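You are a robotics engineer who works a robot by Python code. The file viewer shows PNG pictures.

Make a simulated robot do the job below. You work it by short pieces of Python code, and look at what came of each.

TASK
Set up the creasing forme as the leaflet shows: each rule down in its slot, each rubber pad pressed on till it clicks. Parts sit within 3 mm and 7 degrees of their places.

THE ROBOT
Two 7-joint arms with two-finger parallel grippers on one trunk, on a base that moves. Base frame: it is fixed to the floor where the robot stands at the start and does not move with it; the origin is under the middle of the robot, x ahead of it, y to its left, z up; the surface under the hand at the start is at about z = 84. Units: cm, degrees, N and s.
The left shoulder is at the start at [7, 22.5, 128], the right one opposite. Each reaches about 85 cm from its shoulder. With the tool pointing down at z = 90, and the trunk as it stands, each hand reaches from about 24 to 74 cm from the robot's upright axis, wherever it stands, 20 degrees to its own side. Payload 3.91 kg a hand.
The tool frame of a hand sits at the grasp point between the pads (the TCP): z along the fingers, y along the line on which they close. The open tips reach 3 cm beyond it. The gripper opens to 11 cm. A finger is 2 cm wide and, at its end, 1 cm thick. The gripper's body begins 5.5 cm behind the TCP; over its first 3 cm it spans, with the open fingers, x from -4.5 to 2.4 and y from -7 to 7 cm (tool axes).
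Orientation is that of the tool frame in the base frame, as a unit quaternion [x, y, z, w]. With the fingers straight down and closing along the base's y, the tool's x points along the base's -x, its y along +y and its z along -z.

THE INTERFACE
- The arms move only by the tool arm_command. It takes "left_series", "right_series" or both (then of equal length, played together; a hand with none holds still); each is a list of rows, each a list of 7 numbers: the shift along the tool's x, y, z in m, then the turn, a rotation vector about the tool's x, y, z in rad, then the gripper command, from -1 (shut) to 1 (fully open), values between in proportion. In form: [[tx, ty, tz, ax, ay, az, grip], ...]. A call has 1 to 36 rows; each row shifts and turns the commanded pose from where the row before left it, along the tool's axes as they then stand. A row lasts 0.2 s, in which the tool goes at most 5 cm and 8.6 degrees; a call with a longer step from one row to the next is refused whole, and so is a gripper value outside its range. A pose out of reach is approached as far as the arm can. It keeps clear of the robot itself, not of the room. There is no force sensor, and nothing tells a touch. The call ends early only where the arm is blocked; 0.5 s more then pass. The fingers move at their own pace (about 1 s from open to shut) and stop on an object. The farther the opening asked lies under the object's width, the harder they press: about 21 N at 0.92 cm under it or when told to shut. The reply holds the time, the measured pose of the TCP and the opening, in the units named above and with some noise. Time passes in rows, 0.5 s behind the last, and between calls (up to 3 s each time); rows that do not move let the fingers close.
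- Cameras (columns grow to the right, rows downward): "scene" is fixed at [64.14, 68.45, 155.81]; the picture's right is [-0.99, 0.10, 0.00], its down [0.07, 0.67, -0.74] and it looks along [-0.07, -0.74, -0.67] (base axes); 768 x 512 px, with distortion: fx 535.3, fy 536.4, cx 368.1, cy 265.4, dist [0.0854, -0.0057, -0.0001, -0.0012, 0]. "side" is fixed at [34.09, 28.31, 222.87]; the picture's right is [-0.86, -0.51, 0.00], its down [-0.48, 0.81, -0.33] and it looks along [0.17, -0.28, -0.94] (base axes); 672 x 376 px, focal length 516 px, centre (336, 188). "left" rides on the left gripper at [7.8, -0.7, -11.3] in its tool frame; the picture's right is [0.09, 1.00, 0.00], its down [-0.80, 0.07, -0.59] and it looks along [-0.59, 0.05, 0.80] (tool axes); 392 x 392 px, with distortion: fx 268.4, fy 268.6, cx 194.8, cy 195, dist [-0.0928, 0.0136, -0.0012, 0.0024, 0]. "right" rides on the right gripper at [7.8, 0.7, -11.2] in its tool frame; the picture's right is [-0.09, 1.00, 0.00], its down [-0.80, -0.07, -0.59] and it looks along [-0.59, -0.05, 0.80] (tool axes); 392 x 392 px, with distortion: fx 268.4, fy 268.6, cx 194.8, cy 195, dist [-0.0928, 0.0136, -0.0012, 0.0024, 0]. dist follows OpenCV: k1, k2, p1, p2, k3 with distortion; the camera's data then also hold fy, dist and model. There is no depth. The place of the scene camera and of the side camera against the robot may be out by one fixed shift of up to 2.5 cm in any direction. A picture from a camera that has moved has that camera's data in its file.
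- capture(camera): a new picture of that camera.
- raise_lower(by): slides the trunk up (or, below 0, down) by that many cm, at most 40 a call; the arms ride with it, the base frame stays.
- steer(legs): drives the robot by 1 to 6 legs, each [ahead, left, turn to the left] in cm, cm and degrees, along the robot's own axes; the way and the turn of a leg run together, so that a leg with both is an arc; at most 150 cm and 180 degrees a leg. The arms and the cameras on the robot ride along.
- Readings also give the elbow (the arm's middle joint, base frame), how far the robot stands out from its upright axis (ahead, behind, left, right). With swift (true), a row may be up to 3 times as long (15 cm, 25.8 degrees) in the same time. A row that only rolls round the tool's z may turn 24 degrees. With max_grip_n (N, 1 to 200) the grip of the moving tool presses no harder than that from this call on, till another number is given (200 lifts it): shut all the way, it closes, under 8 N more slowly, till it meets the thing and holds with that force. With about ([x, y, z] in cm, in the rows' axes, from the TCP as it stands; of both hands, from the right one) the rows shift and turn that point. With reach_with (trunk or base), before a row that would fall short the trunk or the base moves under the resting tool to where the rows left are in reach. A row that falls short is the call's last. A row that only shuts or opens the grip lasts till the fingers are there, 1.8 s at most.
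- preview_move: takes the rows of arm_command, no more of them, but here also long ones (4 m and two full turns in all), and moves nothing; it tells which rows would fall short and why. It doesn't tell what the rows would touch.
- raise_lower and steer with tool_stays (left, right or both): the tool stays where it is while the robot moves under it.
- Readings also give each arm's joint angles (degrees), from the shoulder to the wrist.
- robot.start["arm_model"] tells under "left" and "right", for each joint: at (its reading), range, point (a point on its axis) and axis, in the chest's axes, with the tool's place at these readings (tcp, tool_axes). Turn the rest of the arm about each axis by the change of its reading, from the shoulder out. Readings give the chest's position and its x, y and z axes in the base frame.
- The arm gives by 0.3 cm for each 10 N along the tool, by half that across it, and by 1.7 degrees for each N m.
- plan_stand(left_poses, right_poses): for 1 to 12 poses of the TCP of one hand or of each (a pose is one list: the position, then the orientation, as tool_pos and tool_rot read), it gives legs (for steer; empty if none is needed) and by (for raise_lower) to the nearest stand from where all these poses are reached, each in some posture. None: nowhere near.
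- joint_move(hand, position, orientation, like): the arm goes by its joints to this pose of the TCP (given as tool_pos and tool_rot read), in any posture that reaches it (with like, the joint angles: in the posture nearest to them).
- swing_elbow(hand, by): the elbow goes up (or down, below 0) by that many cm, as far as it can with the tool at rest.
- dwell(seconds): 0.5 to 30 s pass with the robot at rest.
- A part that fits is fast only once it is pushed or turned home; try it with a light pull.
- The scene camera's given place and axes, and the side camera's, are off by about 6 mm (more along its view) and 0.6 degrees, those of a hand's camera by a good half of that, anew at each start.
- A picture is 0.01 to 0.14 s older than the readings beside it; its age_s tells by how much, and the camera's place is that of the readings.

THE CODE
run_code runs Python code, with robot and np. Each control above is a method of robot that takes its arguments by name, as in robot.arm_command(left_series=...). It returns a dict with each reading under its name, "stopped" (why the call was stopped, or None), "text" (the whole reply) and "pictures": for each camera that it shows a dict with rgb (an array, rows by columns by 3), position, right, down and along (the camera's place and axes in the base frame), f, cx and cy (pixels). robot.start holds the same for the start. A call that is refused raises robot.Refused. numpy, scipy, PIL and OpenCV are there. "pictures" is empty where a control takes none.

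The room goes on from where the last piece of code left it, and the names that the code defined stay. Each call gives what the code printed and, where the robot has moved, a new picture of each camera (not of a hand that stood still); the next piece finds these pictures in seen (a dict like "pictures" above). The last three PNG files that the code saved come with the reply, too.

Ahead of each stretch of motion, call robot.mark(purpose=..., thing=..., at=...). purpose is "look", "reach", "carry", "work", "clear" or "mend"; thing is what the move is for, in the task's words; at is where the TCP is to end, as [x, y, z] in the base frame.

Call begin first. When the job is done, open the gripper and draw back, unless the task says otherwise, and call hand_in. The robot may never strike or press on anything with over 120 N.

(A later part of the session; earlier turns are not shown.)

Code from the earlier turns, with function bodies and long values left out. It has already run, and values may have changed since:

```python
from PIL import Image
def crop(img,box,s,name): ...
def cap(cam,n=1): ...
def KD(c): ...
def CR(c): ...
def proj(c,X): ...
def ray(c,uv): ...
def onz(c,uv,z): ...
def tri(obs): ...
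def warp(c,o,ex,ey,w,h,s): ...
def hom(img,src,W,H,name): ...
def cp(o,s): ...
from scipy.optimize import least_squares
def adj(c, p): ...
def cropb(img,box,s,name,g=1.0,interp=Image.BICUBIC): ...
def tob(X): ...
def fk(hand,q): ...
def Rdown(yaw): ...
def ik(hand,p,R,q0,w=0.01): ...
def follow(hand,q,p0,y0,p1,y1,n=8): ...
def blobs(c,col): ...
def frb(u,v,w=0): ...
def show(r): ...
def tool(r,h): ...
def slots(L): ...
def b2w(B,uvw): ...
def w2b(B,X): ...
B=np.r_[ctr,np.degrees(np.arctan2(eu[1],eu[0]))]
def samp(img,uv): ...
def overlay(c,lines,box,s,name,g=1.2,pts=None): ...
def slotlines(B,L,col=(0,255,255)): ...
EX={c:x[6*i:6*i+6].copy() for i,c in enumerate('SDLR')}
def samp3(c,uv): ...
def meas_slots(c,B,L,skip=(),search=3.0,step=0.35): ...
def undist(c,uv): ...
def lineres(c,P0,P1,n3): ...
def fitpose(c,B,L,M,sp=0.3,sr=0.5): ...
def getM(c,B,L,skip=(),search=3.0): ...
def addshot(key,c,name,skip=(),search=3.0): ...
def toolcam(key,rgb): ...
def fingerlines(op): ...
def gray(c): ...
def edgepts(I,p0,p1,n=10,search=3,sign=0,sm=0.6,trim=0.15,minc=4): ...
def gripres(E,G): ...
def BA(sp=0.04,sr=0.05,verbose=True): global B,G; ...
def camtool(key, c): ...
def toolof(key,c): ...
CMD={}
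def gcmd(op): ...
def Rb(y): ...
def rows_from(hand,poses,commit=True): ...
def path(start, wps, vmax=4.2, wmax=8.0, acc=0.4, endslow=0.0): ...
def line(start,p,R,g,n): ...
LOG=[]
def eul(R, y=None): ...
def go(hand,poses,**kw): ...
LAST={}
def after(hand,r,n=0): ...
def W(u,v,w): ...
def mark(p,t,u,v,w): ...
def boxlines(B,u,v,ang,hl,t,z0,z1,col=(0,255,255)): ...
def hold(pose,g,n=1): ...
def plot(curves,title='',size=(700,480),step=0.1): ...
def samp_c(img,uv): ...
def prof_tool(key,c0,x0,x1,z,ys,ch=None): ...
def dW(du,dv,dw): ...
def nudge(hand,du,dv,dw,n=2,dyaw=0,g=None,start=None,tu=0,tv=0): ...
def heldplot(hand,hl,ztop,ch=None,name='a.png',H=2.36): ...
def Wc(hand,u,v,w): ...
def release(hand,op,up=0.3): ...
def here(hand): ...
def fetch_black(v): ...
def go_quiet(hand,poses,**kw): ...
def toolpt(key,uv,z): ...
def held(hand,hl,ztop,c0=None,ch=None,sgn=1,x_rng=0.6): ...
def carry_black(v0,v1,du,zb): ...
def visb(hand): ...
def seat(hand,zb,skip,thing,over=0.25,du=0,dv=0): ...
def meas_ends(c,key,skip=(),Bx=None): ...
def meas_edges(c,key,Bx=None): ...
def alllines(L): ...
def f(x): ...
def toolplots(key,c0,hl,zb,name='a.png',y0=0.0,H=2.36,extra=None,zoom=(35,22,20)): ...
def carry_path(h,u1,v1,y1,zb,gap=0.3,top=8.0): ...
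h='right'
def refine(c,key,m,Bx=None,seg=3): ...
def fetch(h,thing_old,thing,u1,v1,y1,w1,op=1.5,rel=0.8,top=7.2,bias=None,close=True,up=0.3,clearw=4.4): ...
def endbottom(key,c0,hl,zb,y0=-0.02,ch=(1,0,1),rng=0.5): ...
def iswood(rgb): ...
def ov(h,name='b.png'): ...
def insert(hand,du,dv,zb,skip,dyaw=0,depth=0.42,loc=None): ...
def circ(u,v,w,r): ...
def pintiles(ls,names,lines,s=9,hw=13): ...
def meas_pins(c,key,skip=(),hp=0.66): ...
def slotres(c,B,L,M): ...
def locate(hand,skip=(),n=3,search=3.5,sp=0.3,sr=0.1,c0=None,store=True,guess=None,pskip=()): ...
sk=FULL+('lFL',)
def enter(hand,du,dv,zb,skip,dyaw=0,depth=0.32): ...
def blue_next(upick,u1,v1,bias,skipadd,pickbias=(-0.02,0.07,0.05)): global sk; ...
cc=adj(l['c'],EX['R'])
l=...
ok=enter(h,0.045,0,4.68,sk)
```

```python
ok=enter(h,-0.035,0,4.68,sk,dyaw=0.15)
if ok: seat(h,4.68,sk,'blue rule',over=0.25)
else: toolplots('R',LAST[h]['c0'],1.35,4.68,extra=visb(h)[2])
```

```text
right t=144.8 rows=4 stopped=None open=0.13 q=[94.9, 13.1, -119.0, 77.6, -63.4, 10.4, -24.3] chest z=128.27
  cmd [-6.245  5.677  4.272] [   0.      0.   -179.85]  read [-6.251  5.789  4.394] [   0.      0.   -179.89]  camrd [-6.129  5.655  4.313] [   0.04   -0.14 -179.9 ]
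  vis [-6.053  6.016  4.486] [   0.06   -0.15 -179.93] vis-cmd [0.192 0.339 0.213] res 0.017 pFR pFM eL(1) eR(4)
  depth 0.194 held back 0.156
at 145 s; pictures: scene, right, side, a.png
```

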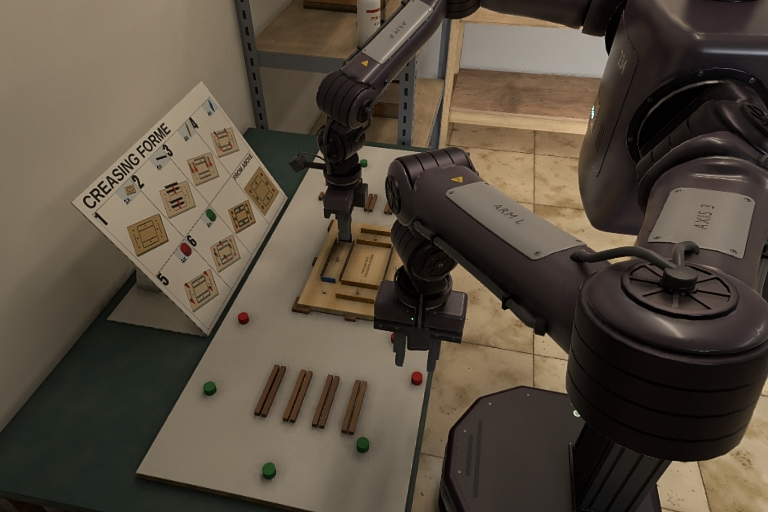

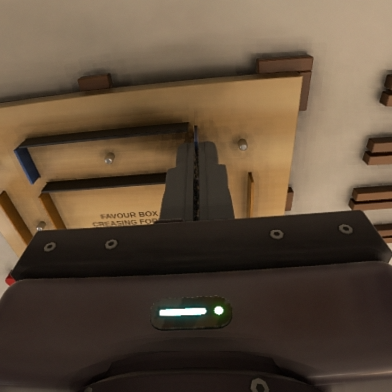

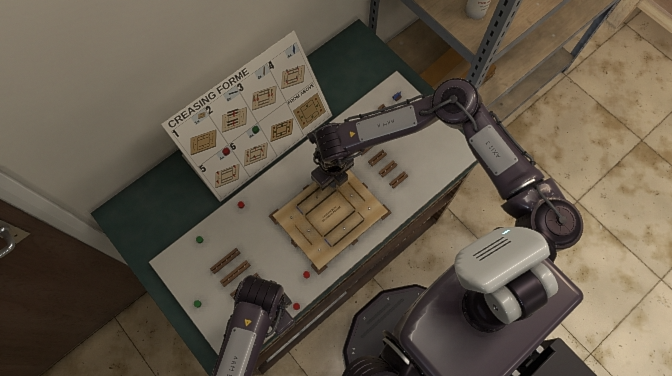

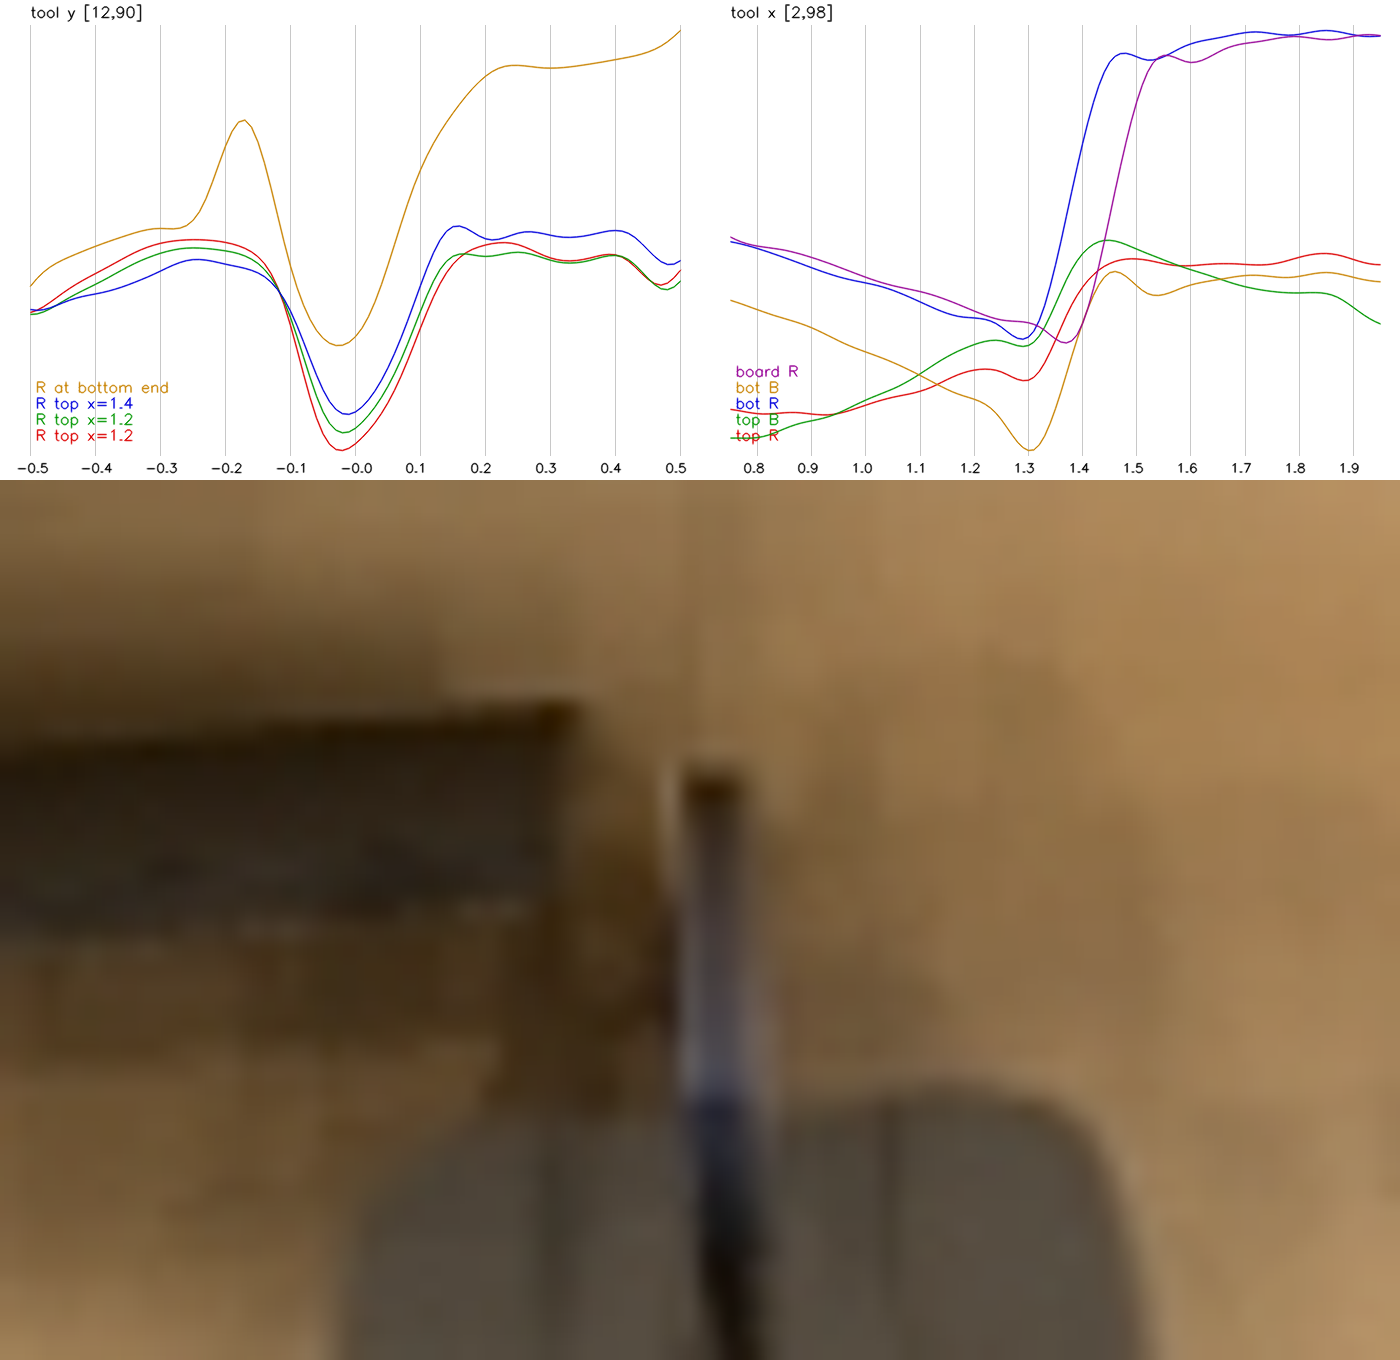

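```python
seat(h,4.68,sk,'blue rule',over=0.15)
tg=(Wc(h,-39.5,15,3.2),Rb(90),-1)
print(robot.preview_move(right_series=rows_from(h,path(CMD[h],[(Wc(h,-10,7,7),Rb(170),-1),(Wc(h,-36,14,7),Rb(100),-1),tg]),False))['text'])
```

```text
right t=145.7 rows=3 stopped=None open=0.13 q=[93.8, 12.7, -119.4, 76.6, -62.6, 9.8, -24.6] chest z=128.2
  cmd [-6.245  5.677  3.117] [   0.      0.   -179.85]  read [-6.229  5.729  3.554] [  0.13   0.09 180.  ]  camrd [-6.209  5.655  3.436] [  0.04   0.06 179.98]
  vis [-6.058  5.993  3.51 ] [  0.07   0.07 179.99] vis-cmd [0.187 0.316 0.393] res 0.024 pFR pFM eR(4)
  seated depth 1.17
every row is in reach
at 146 s; pictures: scene, right, side
```

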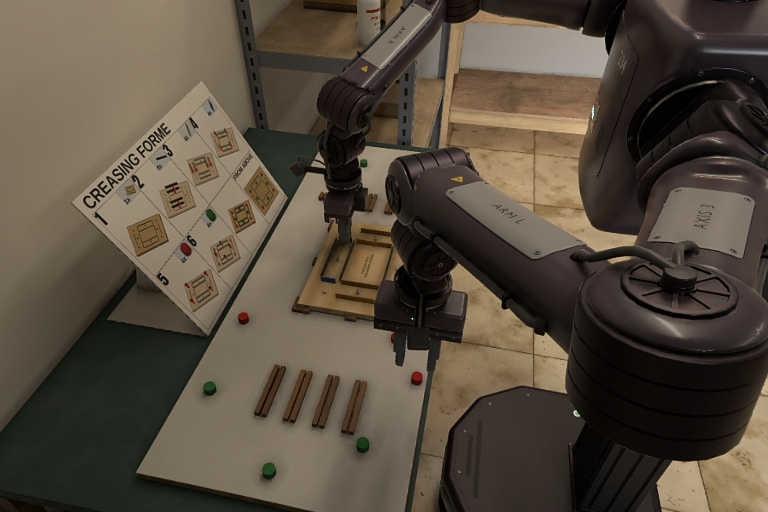

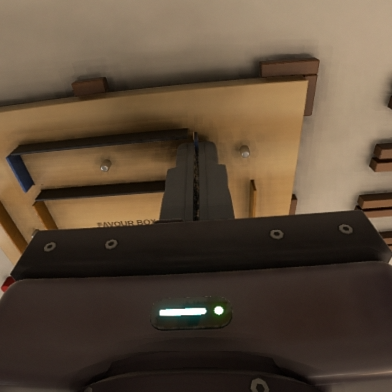

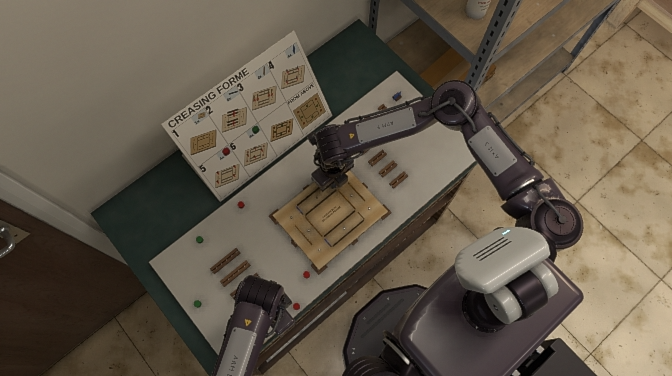

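```python
blue_next(-39.5,-6,-6,(0.17,0.32,0.12),'lNR',pickbias=(-0.05,0.08,0.07))
```

```text
(t 146.6 open 0.84 stopped None [-6.27  5.6   3.46] )
right t=151.6 rows=21 stopped=None open=0.11 q=[84.7, 28.6, -117.4, 31.8, -69.2, 22.4, 8.5] chest z=128.13
  cmd [-39.45  14.92   3.13] [ 0.    0.   90.15]  read [-39.697  14.982   3.054] [ 0.04 -0.25 89.93]  camrd [-39.627  14.959   3.086] [ 0.11 -0.25 89.97]
  bottom end x 1.217 y -0.075 0.09
right t=155.8 rows=20 stopped=None open=0.11 q=[95.2, 22.5, -114.9, 106.2, -66.6, -1.8, -7.3] chest z=127.73
  cmd [-6.21  -6.187  4.84 ] [   0.    0. -180.]  read [-6.272 -6.13   4.974] [ -0.09   0.13 179.77]  camrd [-6.3   -6.258  4.85 ] [ -0.13  -0.06 179.69]
  vis [-6.129 -5.87   5.007] [ -0.07  -0.09 179.73] vis-cmd [0.081 0.317 0.167] res 0.045 pNR pMR pNM eN(6) eR(4)
at 156 s; pictures: scene, right, side, c.png, b.png, a.png
```

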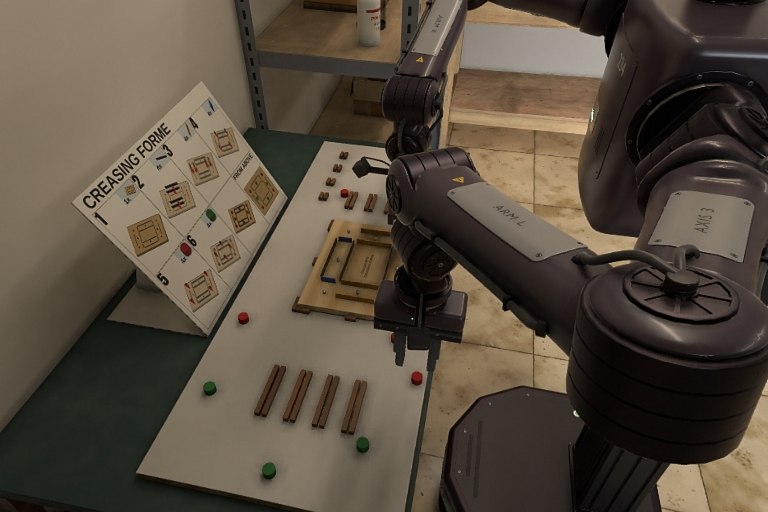

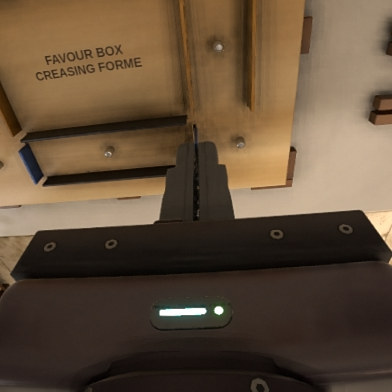

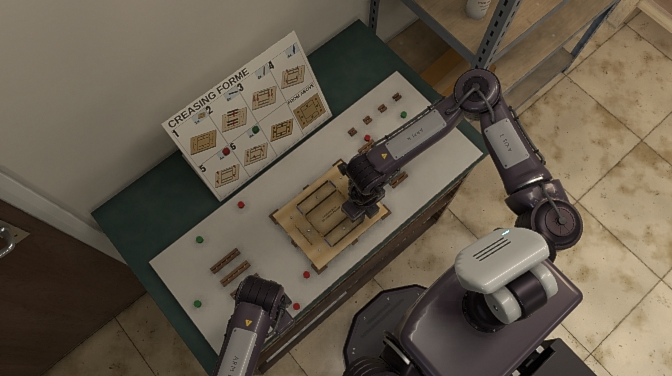

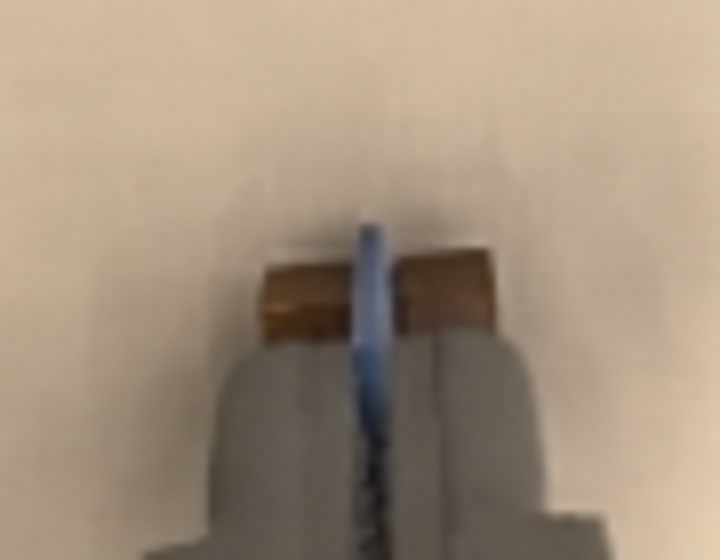

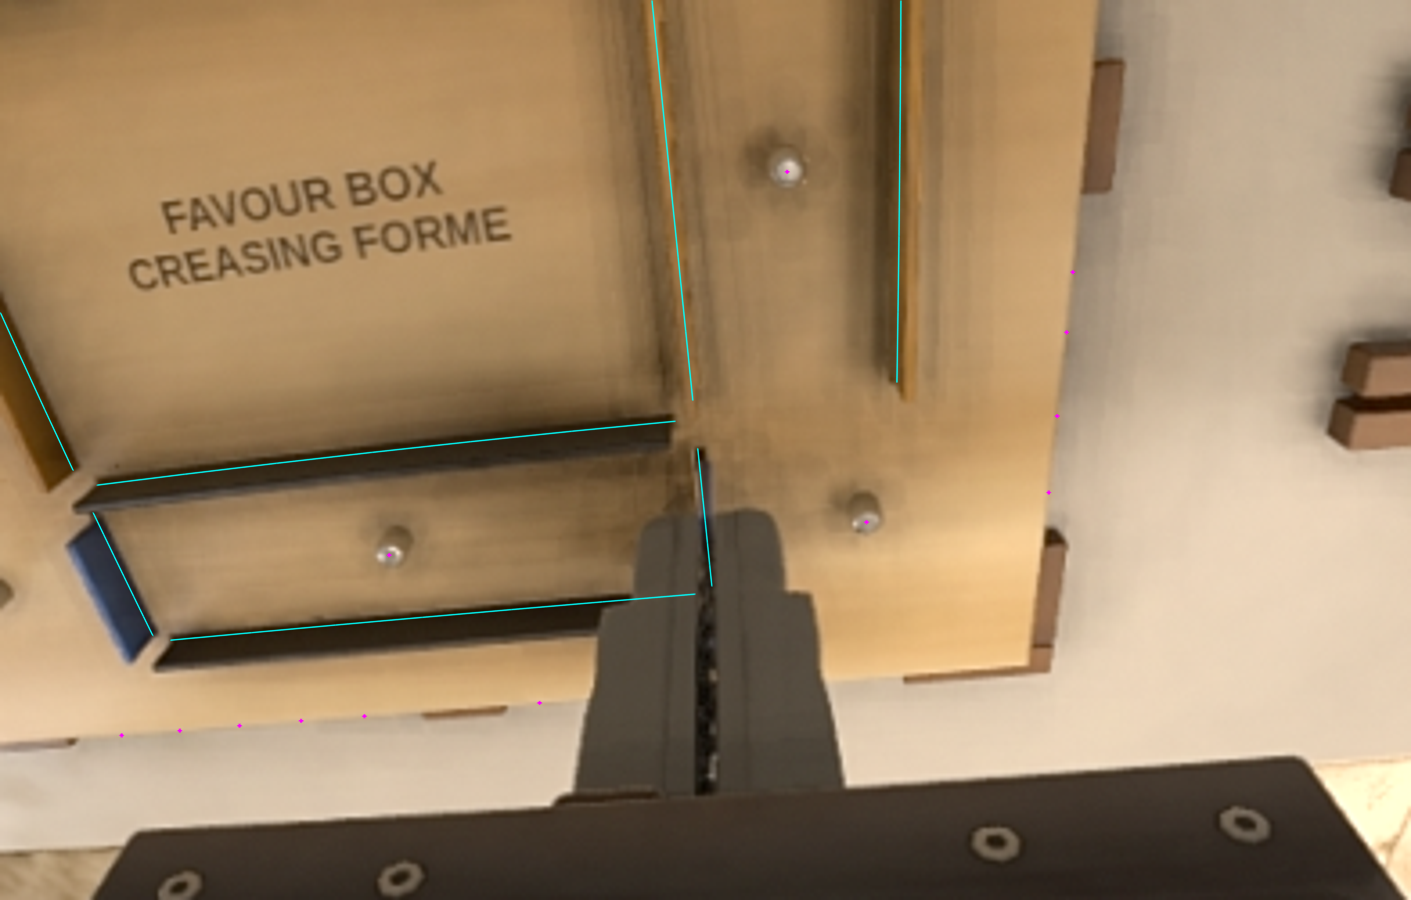

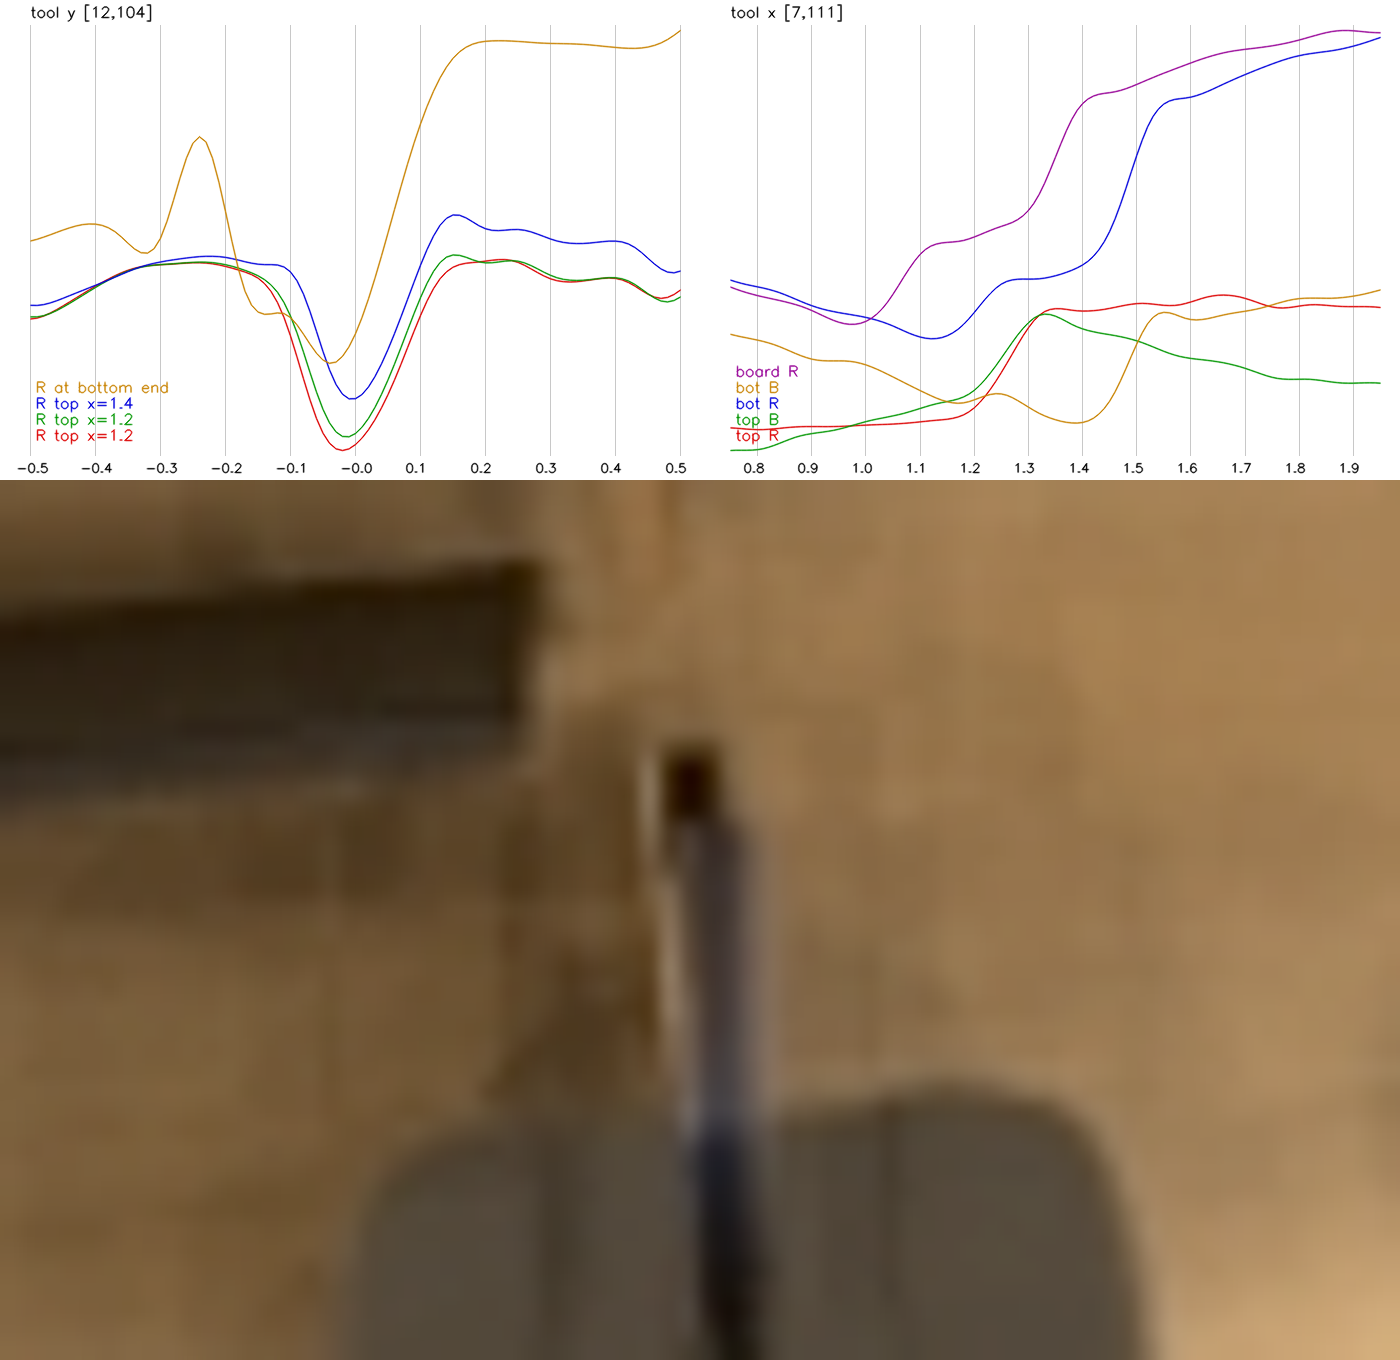

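```python
ok=enter(h,0.092,-0.01,4.68,sk); print(ok)
if ok: seat(h,4.68,sk,'blue rule',over=0.2)
ov(h)
```

```text
right t=156.8 rows=4 stopped=None open=0.11 q=[94.4, 21.8, -115.3, 105.3, -66.2, -2.3, -7.5] chest z=127.73
  cmd [-6.118 -6.197  4.163] [   0.    0. -180.]  read [-6.133 -6.219  4.264] [ -0.11   0.02 179.77]  camrd [-6.103 -6.164  4.21 ] [ -0.25   0.08 179.78]
  vis [-5.977 -5.885  4.317] [ -0.17   0.02 179.79] vis-cmd [0.141 0.312 0.153] res 0.042 pNR pMR pNM eN(6) eR(4)
  depth 0.363 held back -0.013
True
right t=157.8 rows=3 stopped=None open=0.11 q=[93.4, 21.4, -115.8, 104.1, -65.4, -3.0, -8.2] chest z=127.96
  cmd [-6.118 -6.197  3.127] [   0.    0. -180.]  read [-6.098 -6.115  3.474] [ -0.21   0.15 179.77]  camrd [-6.07  -6.185  3.34 ] [ -0.22  -0.07 179.68]
  vis [-5.975 -5.801  3.426] [ -0.18  -0.1  179.73] vis-cmd [0.143 0.396 0.299] res 0.048 pNR pMR pNM eN(6) eR(4)
  seated depth 1.254
at 158 s; pictures: scene, right, side, b.png
```

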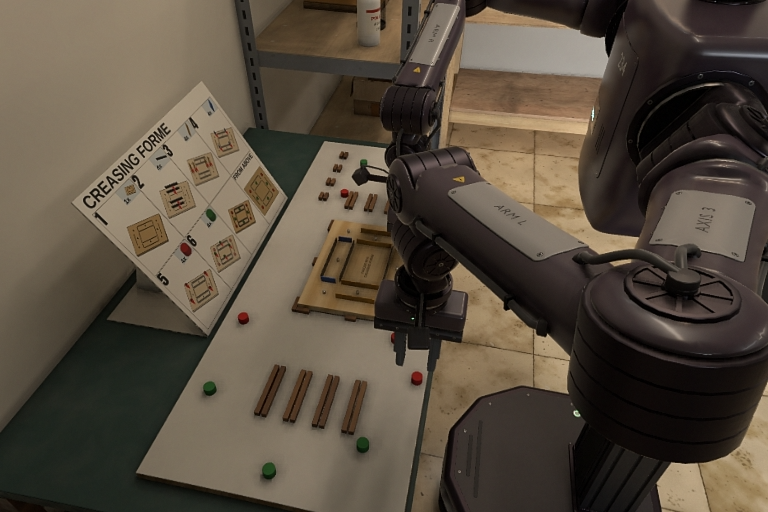

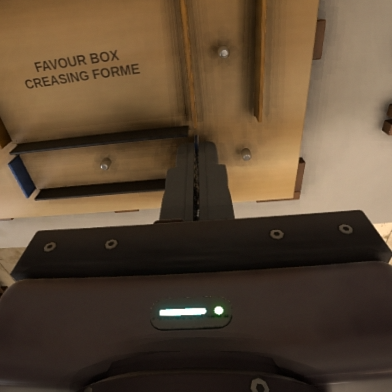

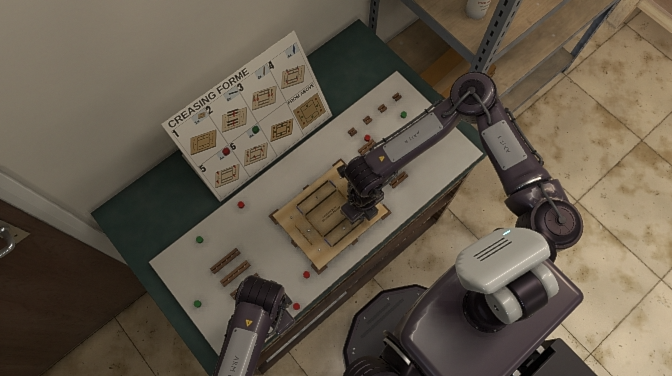

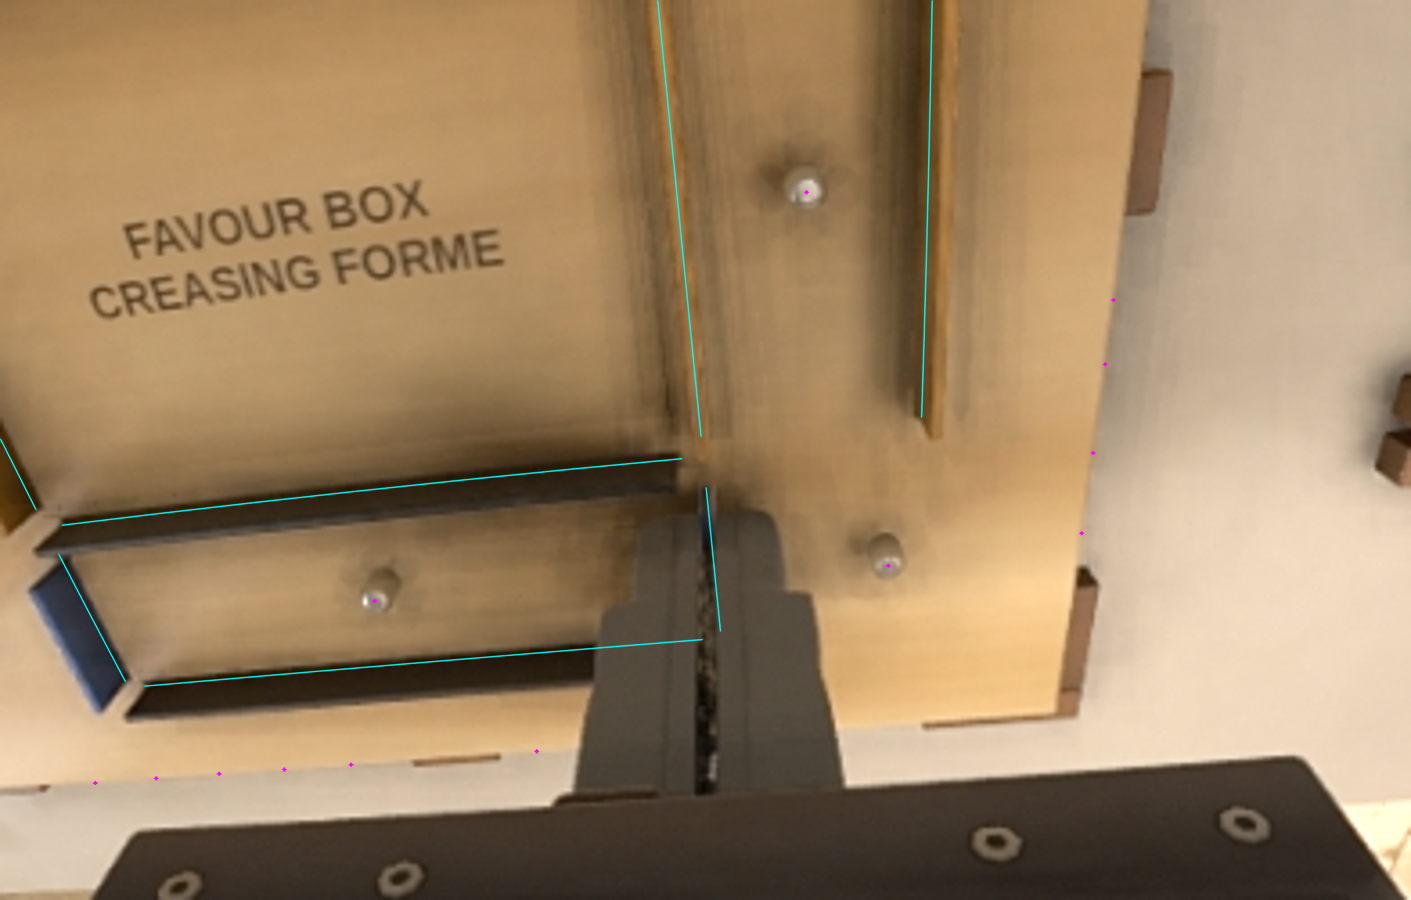

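```python
S=cap('scene',6); D=cap('side',6); Lc=cap('left',4)
cS=adj(S,EX['S']); cD=adj(D,EX['D']); cL=adj(Lc,EX['L'])
for nm,c in (('S',cS),('D',cD),('L',cL)):
    for col in ('red','green'):
        for x,y,n in blobs(c,col):
            if n<3000:
                try: print(nm,col,round(x,1),round(y,1),n,w2b(B,onz(c,np.array([[x,y]]),B[2]-0.7)[0] if np.ndim(onz(c,np.array([[x,y]]),B[2]-0.7))>1 else onz(c,np.array([[x,y]]),B[2]-0.7)).round(2))
                except Exception as e: print(nm,col,x,y,n,e)
Image.fromarray(Lc['rgb']).resize((1176,1176),Image.BICUBIC).save('a.png')
Image.fromarray(overlay(cS,[],(150,160,290,330),7,None,1.2)).save('b.png')
```

```text
S red 372.2 10.7 27 [-142.9    30.53   -0.7 ]
S red 344.0 192.0 41 [-23.64  10.7   -0.7 ]
S red 185.4 248.9 92 [ 2.47 36.58 -0.7 ]
S red 243.0 316.8 84 [17.04 18.35 -0.7 ]
S red 392.7 336.1 23 [15.66 -8.2  -0.7 ]
S red 416.8 377.7 109 [ 23.13 -13.53  -0.7 ]
S green 363.3 162.0 28 [-36.97   9.28  -0.7 ]
S green 210.4 214.5 63 [-9.14 36.65 -0.7 ]
S green 209.5 387.1 111 [31.76 17.66 -0.7 ]
S green 362.7 443.7 136 [35.9  -7.74 -0.7 ]
S green 268.8 469.7 154 [42.31  3.92 -0.7 ]
D red 367.1 137.5 26 [-23.47  10.55  -0.7 ]
D red 225.8 150.7 32 [10.48 34.19 -0.7 ]
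D red 240.6 204.5 31 [17.15 18.28 -0.7 ]
D red 306.1 274.1 33 [15.73 -8.75 -0.7 ]
D red 295.9 306.0 36 [ 23.08 -13.46  -0.7 ]
D green 403.1 114.3 26 [-36.73   9.23  -0.7 ]
D green 255.1 129.2 31 [-0.23 34.15 -0.7 ]
D green 198.9 239.4 31 [31.85 17.67 -0.7 ]
D green 197.1 303.5 37 [42.27  3.93 -0.7 ]
L red 57.6 62.7 84 [ 30.87 -26.17  -0.7 ]
L red 194.1 152.2 245 [ 23.11 -13.43  -0.7 ]
L red 226.2 210.8 131 [15.66 -8.89 -0.7 ]
L green 281.3 14.8 494 [35.99 -7.62 -0.7 ]
L green 245.8 329.9 364 [-13.15  -0.37  -0.7 ]
at 158 s; pictures: a.png, b.png
```

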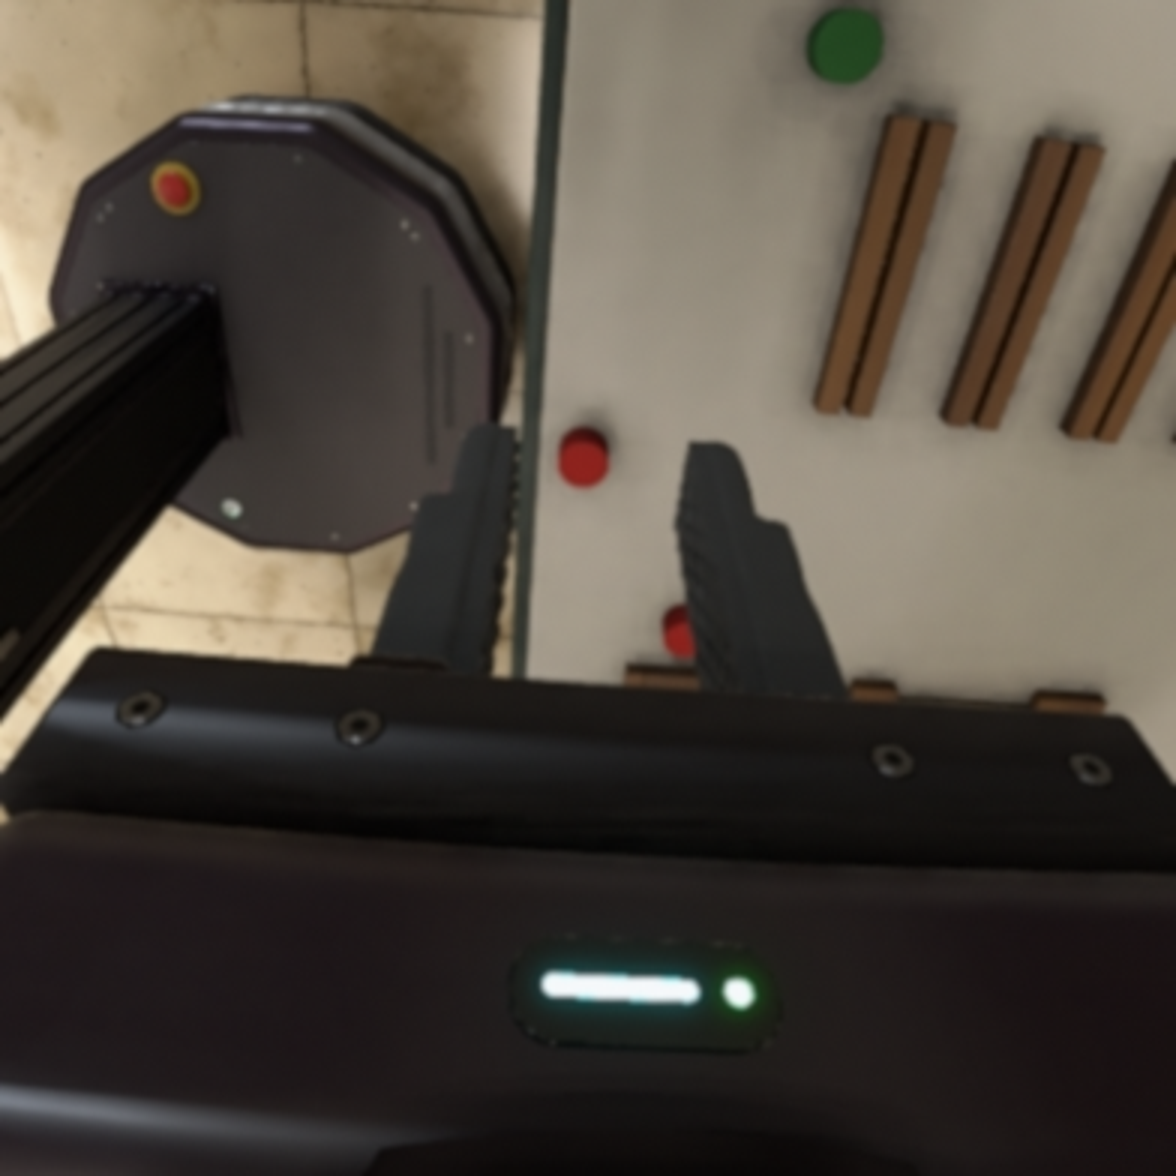

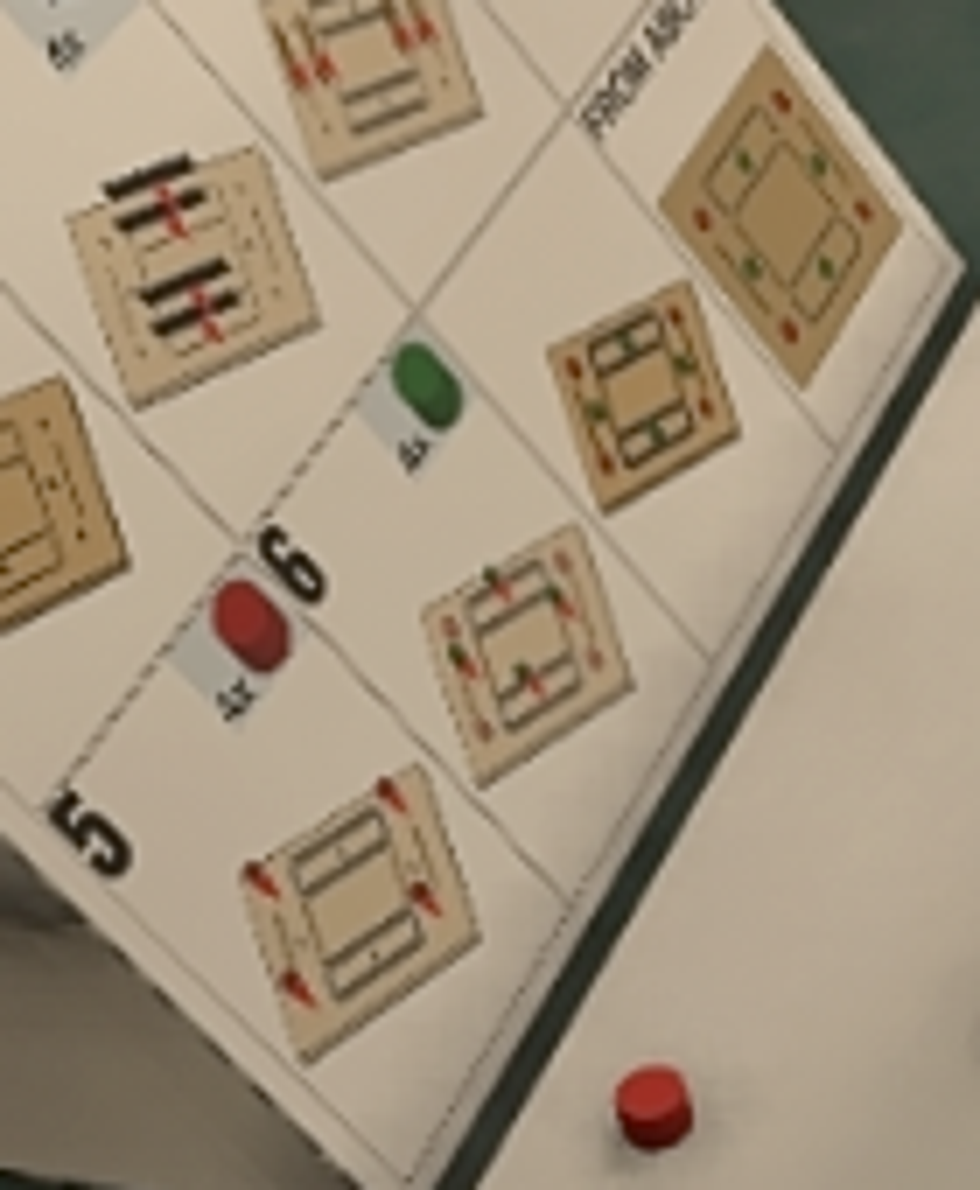

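```python
def ispad(col,kind):
    r,g,b=col[...,0],col[...,1],col[...,2]
    return ((r>1.9*g)&(r>25)) if kind=='red' else ((g>1.2*r)&(g>1.2*b)&(g>15))
def rim(X0,ax,r,z,a):
    e1=np.cross(ax,[0,1,0.]); e1/=np.linalg.norm(e1); e2=np.cross(ax,e1)
    return X0+ax*np.asarray(z).reshape(-1,1)+r*(np.cos(a)[:,None]*e1+np.sin(a)[:,None]*e2),e1,e2
def silh(c,X0,ax,r,hh,n=48):
    # points on the silhouette: (angle, height fraction)
    a=np.arange(n)*2*np.pi/n; P,e1,e2=rim(X0,ax,r,np.zeros(n),a); nr=(P-X0)/r; f=((c['position']-P)*nr).sum(1)>0
    return a,np.where(f,0.,1.),nr
def padedges(c,X0,ax,r,hh,kind,sw=2.5,inner=True):
    F=c['f32'] if 'f32' in c else c['rgb'].astype(np.float32); a,fr,nr=silh(c,X0,ax,r,hh); out=[]
    cand=[(a[i],fr[i],0) for i in range(len(a))]+([(a[i],1.,1) for i in range(len(a)) if fr[i]==0 and fr[i-3]==0 and fr[(i+3)%len(a)]==0] if inner else [])
    for ai,fi,typ in cand:
        q=proj(c,rim(X0,ax,r,[fi*hh]*3,np.array([ai-.05,ai,ai+.05]))[0]); t=q[2]-q[0]; t/=np.linalg.norm(t); nn=np.array([t[1],-t[0]]); cc=proj(c,X0+ax*fi*hh)[0]
        if nn@(q[1]-cc)<0: nn=-nn
        if q[1].min()<4 or q[1][0]>F.shape[1]-5 or q[1][1]>F.shape[0]-5: continue
        s=np.linspace(-sw,sw,41); uv=q[1]+s[:,None]*nn; col=np.stack([samp(F[...,k],uv) for k in range(3)],1); ci,co=col[:3].mean(0),col[-3:].mean(0)
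        if not ispad(ci,kind): continue
        if typ==0 and (ispad(co,kind) or (co.sum()<230 and abs(co[0]-co[2])<0.3*co[0]+4)): continue
        if typ==1 and (not ispad(co,kind) or ci.sum()<1.15*co.sum()): continue
        Y=col@np.array([.3,.59,.11]); Yi,Yo=Y[:3].mean(),Y[-3:].mean()
        p=(Y-Yi)/(Yo-Yi) if abs(Yo-Yi)>(18 if typ==0 else 4) else (col-ci)@(co-ci)/((co-ci)@(co-ci))
        k=np.nonzero((p[:-1]<0.5)&(p[1:]>=0.5))[0]
        if len(k)!=1: continue
        k=k[0]; o=s[k]+(s[1]-s[0])*(0.5-p[k])/(p[k+1]-p[k]); out.append(np.r_[ai,fi,q[1]+o*nn,nn,typ])
    return np.array(out).reshape(-1,7)
def padres(c,X0,ax,r,hh,E): return ((proj(c,rim(X0,ax,r,E[:,1]*hh,E[:,0])[0])-E[:,2:4])*E[:,4:6]).sum(1)
def fitpad(c,X0,ax,kind,r=0.9,hh=1.2,free=('x','y'),it=4,sw=3.5,inner=True):
    X0=np.array(X0,float); ax=np.array(ax,float); _,e1,e2=rim(X0,ax,r,[0],np.zeros(1))
    for i in range(it):
        E=padedges(c,X0,ax,r,hh,kind,sw if i<it-2 else min(sw,2.5),inner)
        if len(E)<6: return None
        def un(p):
            d=dict(zip(free,p)); return X0+e1*d.get('x',0)+e2*d.get('y',0)+ax*d.get('z',0),r+d.get('r',0),hh+d.get('h',0)
        def f(p): X,r_,h_=un(p); return np.r_[padres(c,X,ax,r_,h_,E)/0.25,p/0.5]
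        so=least_squares(f,np.zeros(len(free)),loss='soft_l1'); X0,r,hh=un(so.x)
    return dict(X=X0,r=r,h=hh,E=E,res=np.std(padres(c,X0,ax,r,hh,E)),ax=ax)
def padshow(c,f,half=22,s=10):
    q=proj(c,f['X']+f['ax']*f['h']/2)[0]; box=tuple(int(v) for v in (q[0]-half,q[1]-half,q[0]+half,q[1]+half)); box=(box[0],box[1],box[0]+2*half,box[1]+2*half); a=np.linspace(0,2*np.pi,49)
    return overlay(c,[(rim(f['X'],f['ax'],f['r'],[z]*49,a)[0],(0,255,255)) for z in (0,f['h'])],box,s,None,1.3,pts=f['E'][:,2:4])
UP=np.array([0,0,1.]); ims=[]
for c,nm,(u,v),kind in((cL,'L',(23.1,-13.45),'red'),(cL,'L',(35.95,-7.62),'green'),(cS,'S',(23.1,-13.5),'red'),(cS,'S',(17.1,18.35),'red'),(cS,'S',(31.8,17.67),'green'),(cS,'S',(35.9,-7.7),'green'),(cS,'S',(42.3,3.9),'green'),(cS,'S',(-23.6,10.7),'red')):
    f=fitpad(c,W(u,v,-1.5),UP,kind,free=('x','y','r','h'),sw=3 if nm=='L' else 2)
    if f: print(nm,kind,w2b(B,f['X']).round(3),round(f['r'],3),round(f['h'],3),len(f['E']),round(f['res'],2)); ims.append(padshow(c,f,18,10))
    else: print(nm,kind,'none'); ims.append(np.zeros((360,360,3),np.uint8))
Image.fromarray(np.vstack([np.hstack(ims[:4]),np.hstack(ims[4:])])).save('a.png')
```

```text
L red [ 23.064 -13.416  -1.5  ] 0.861 1.236 59 0.14
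L green [36.002 -7.564 -1.5  ] 0.947 0.945 38 0.21
S red [ 23.105 -13.462  -1.5  ] 0.878 1.279 60 0.11
S red [17.144 18.35  -1.5  ] 0.876 1.237 61 0.11
S green [31.823 17.697 -1.5  ] 0.89 1.258 54 0.09
S green [35.956 -7.704 -1.5  ] 0.874 1.306 44 0.1
S green [42.345  3.949 -1.5  ] 0.882 1.255 49 0.12
S red [-23.536  10.666  -1.5  ] 0.854 1.236 59 0.1
at 158 s; pictures: a.png
```

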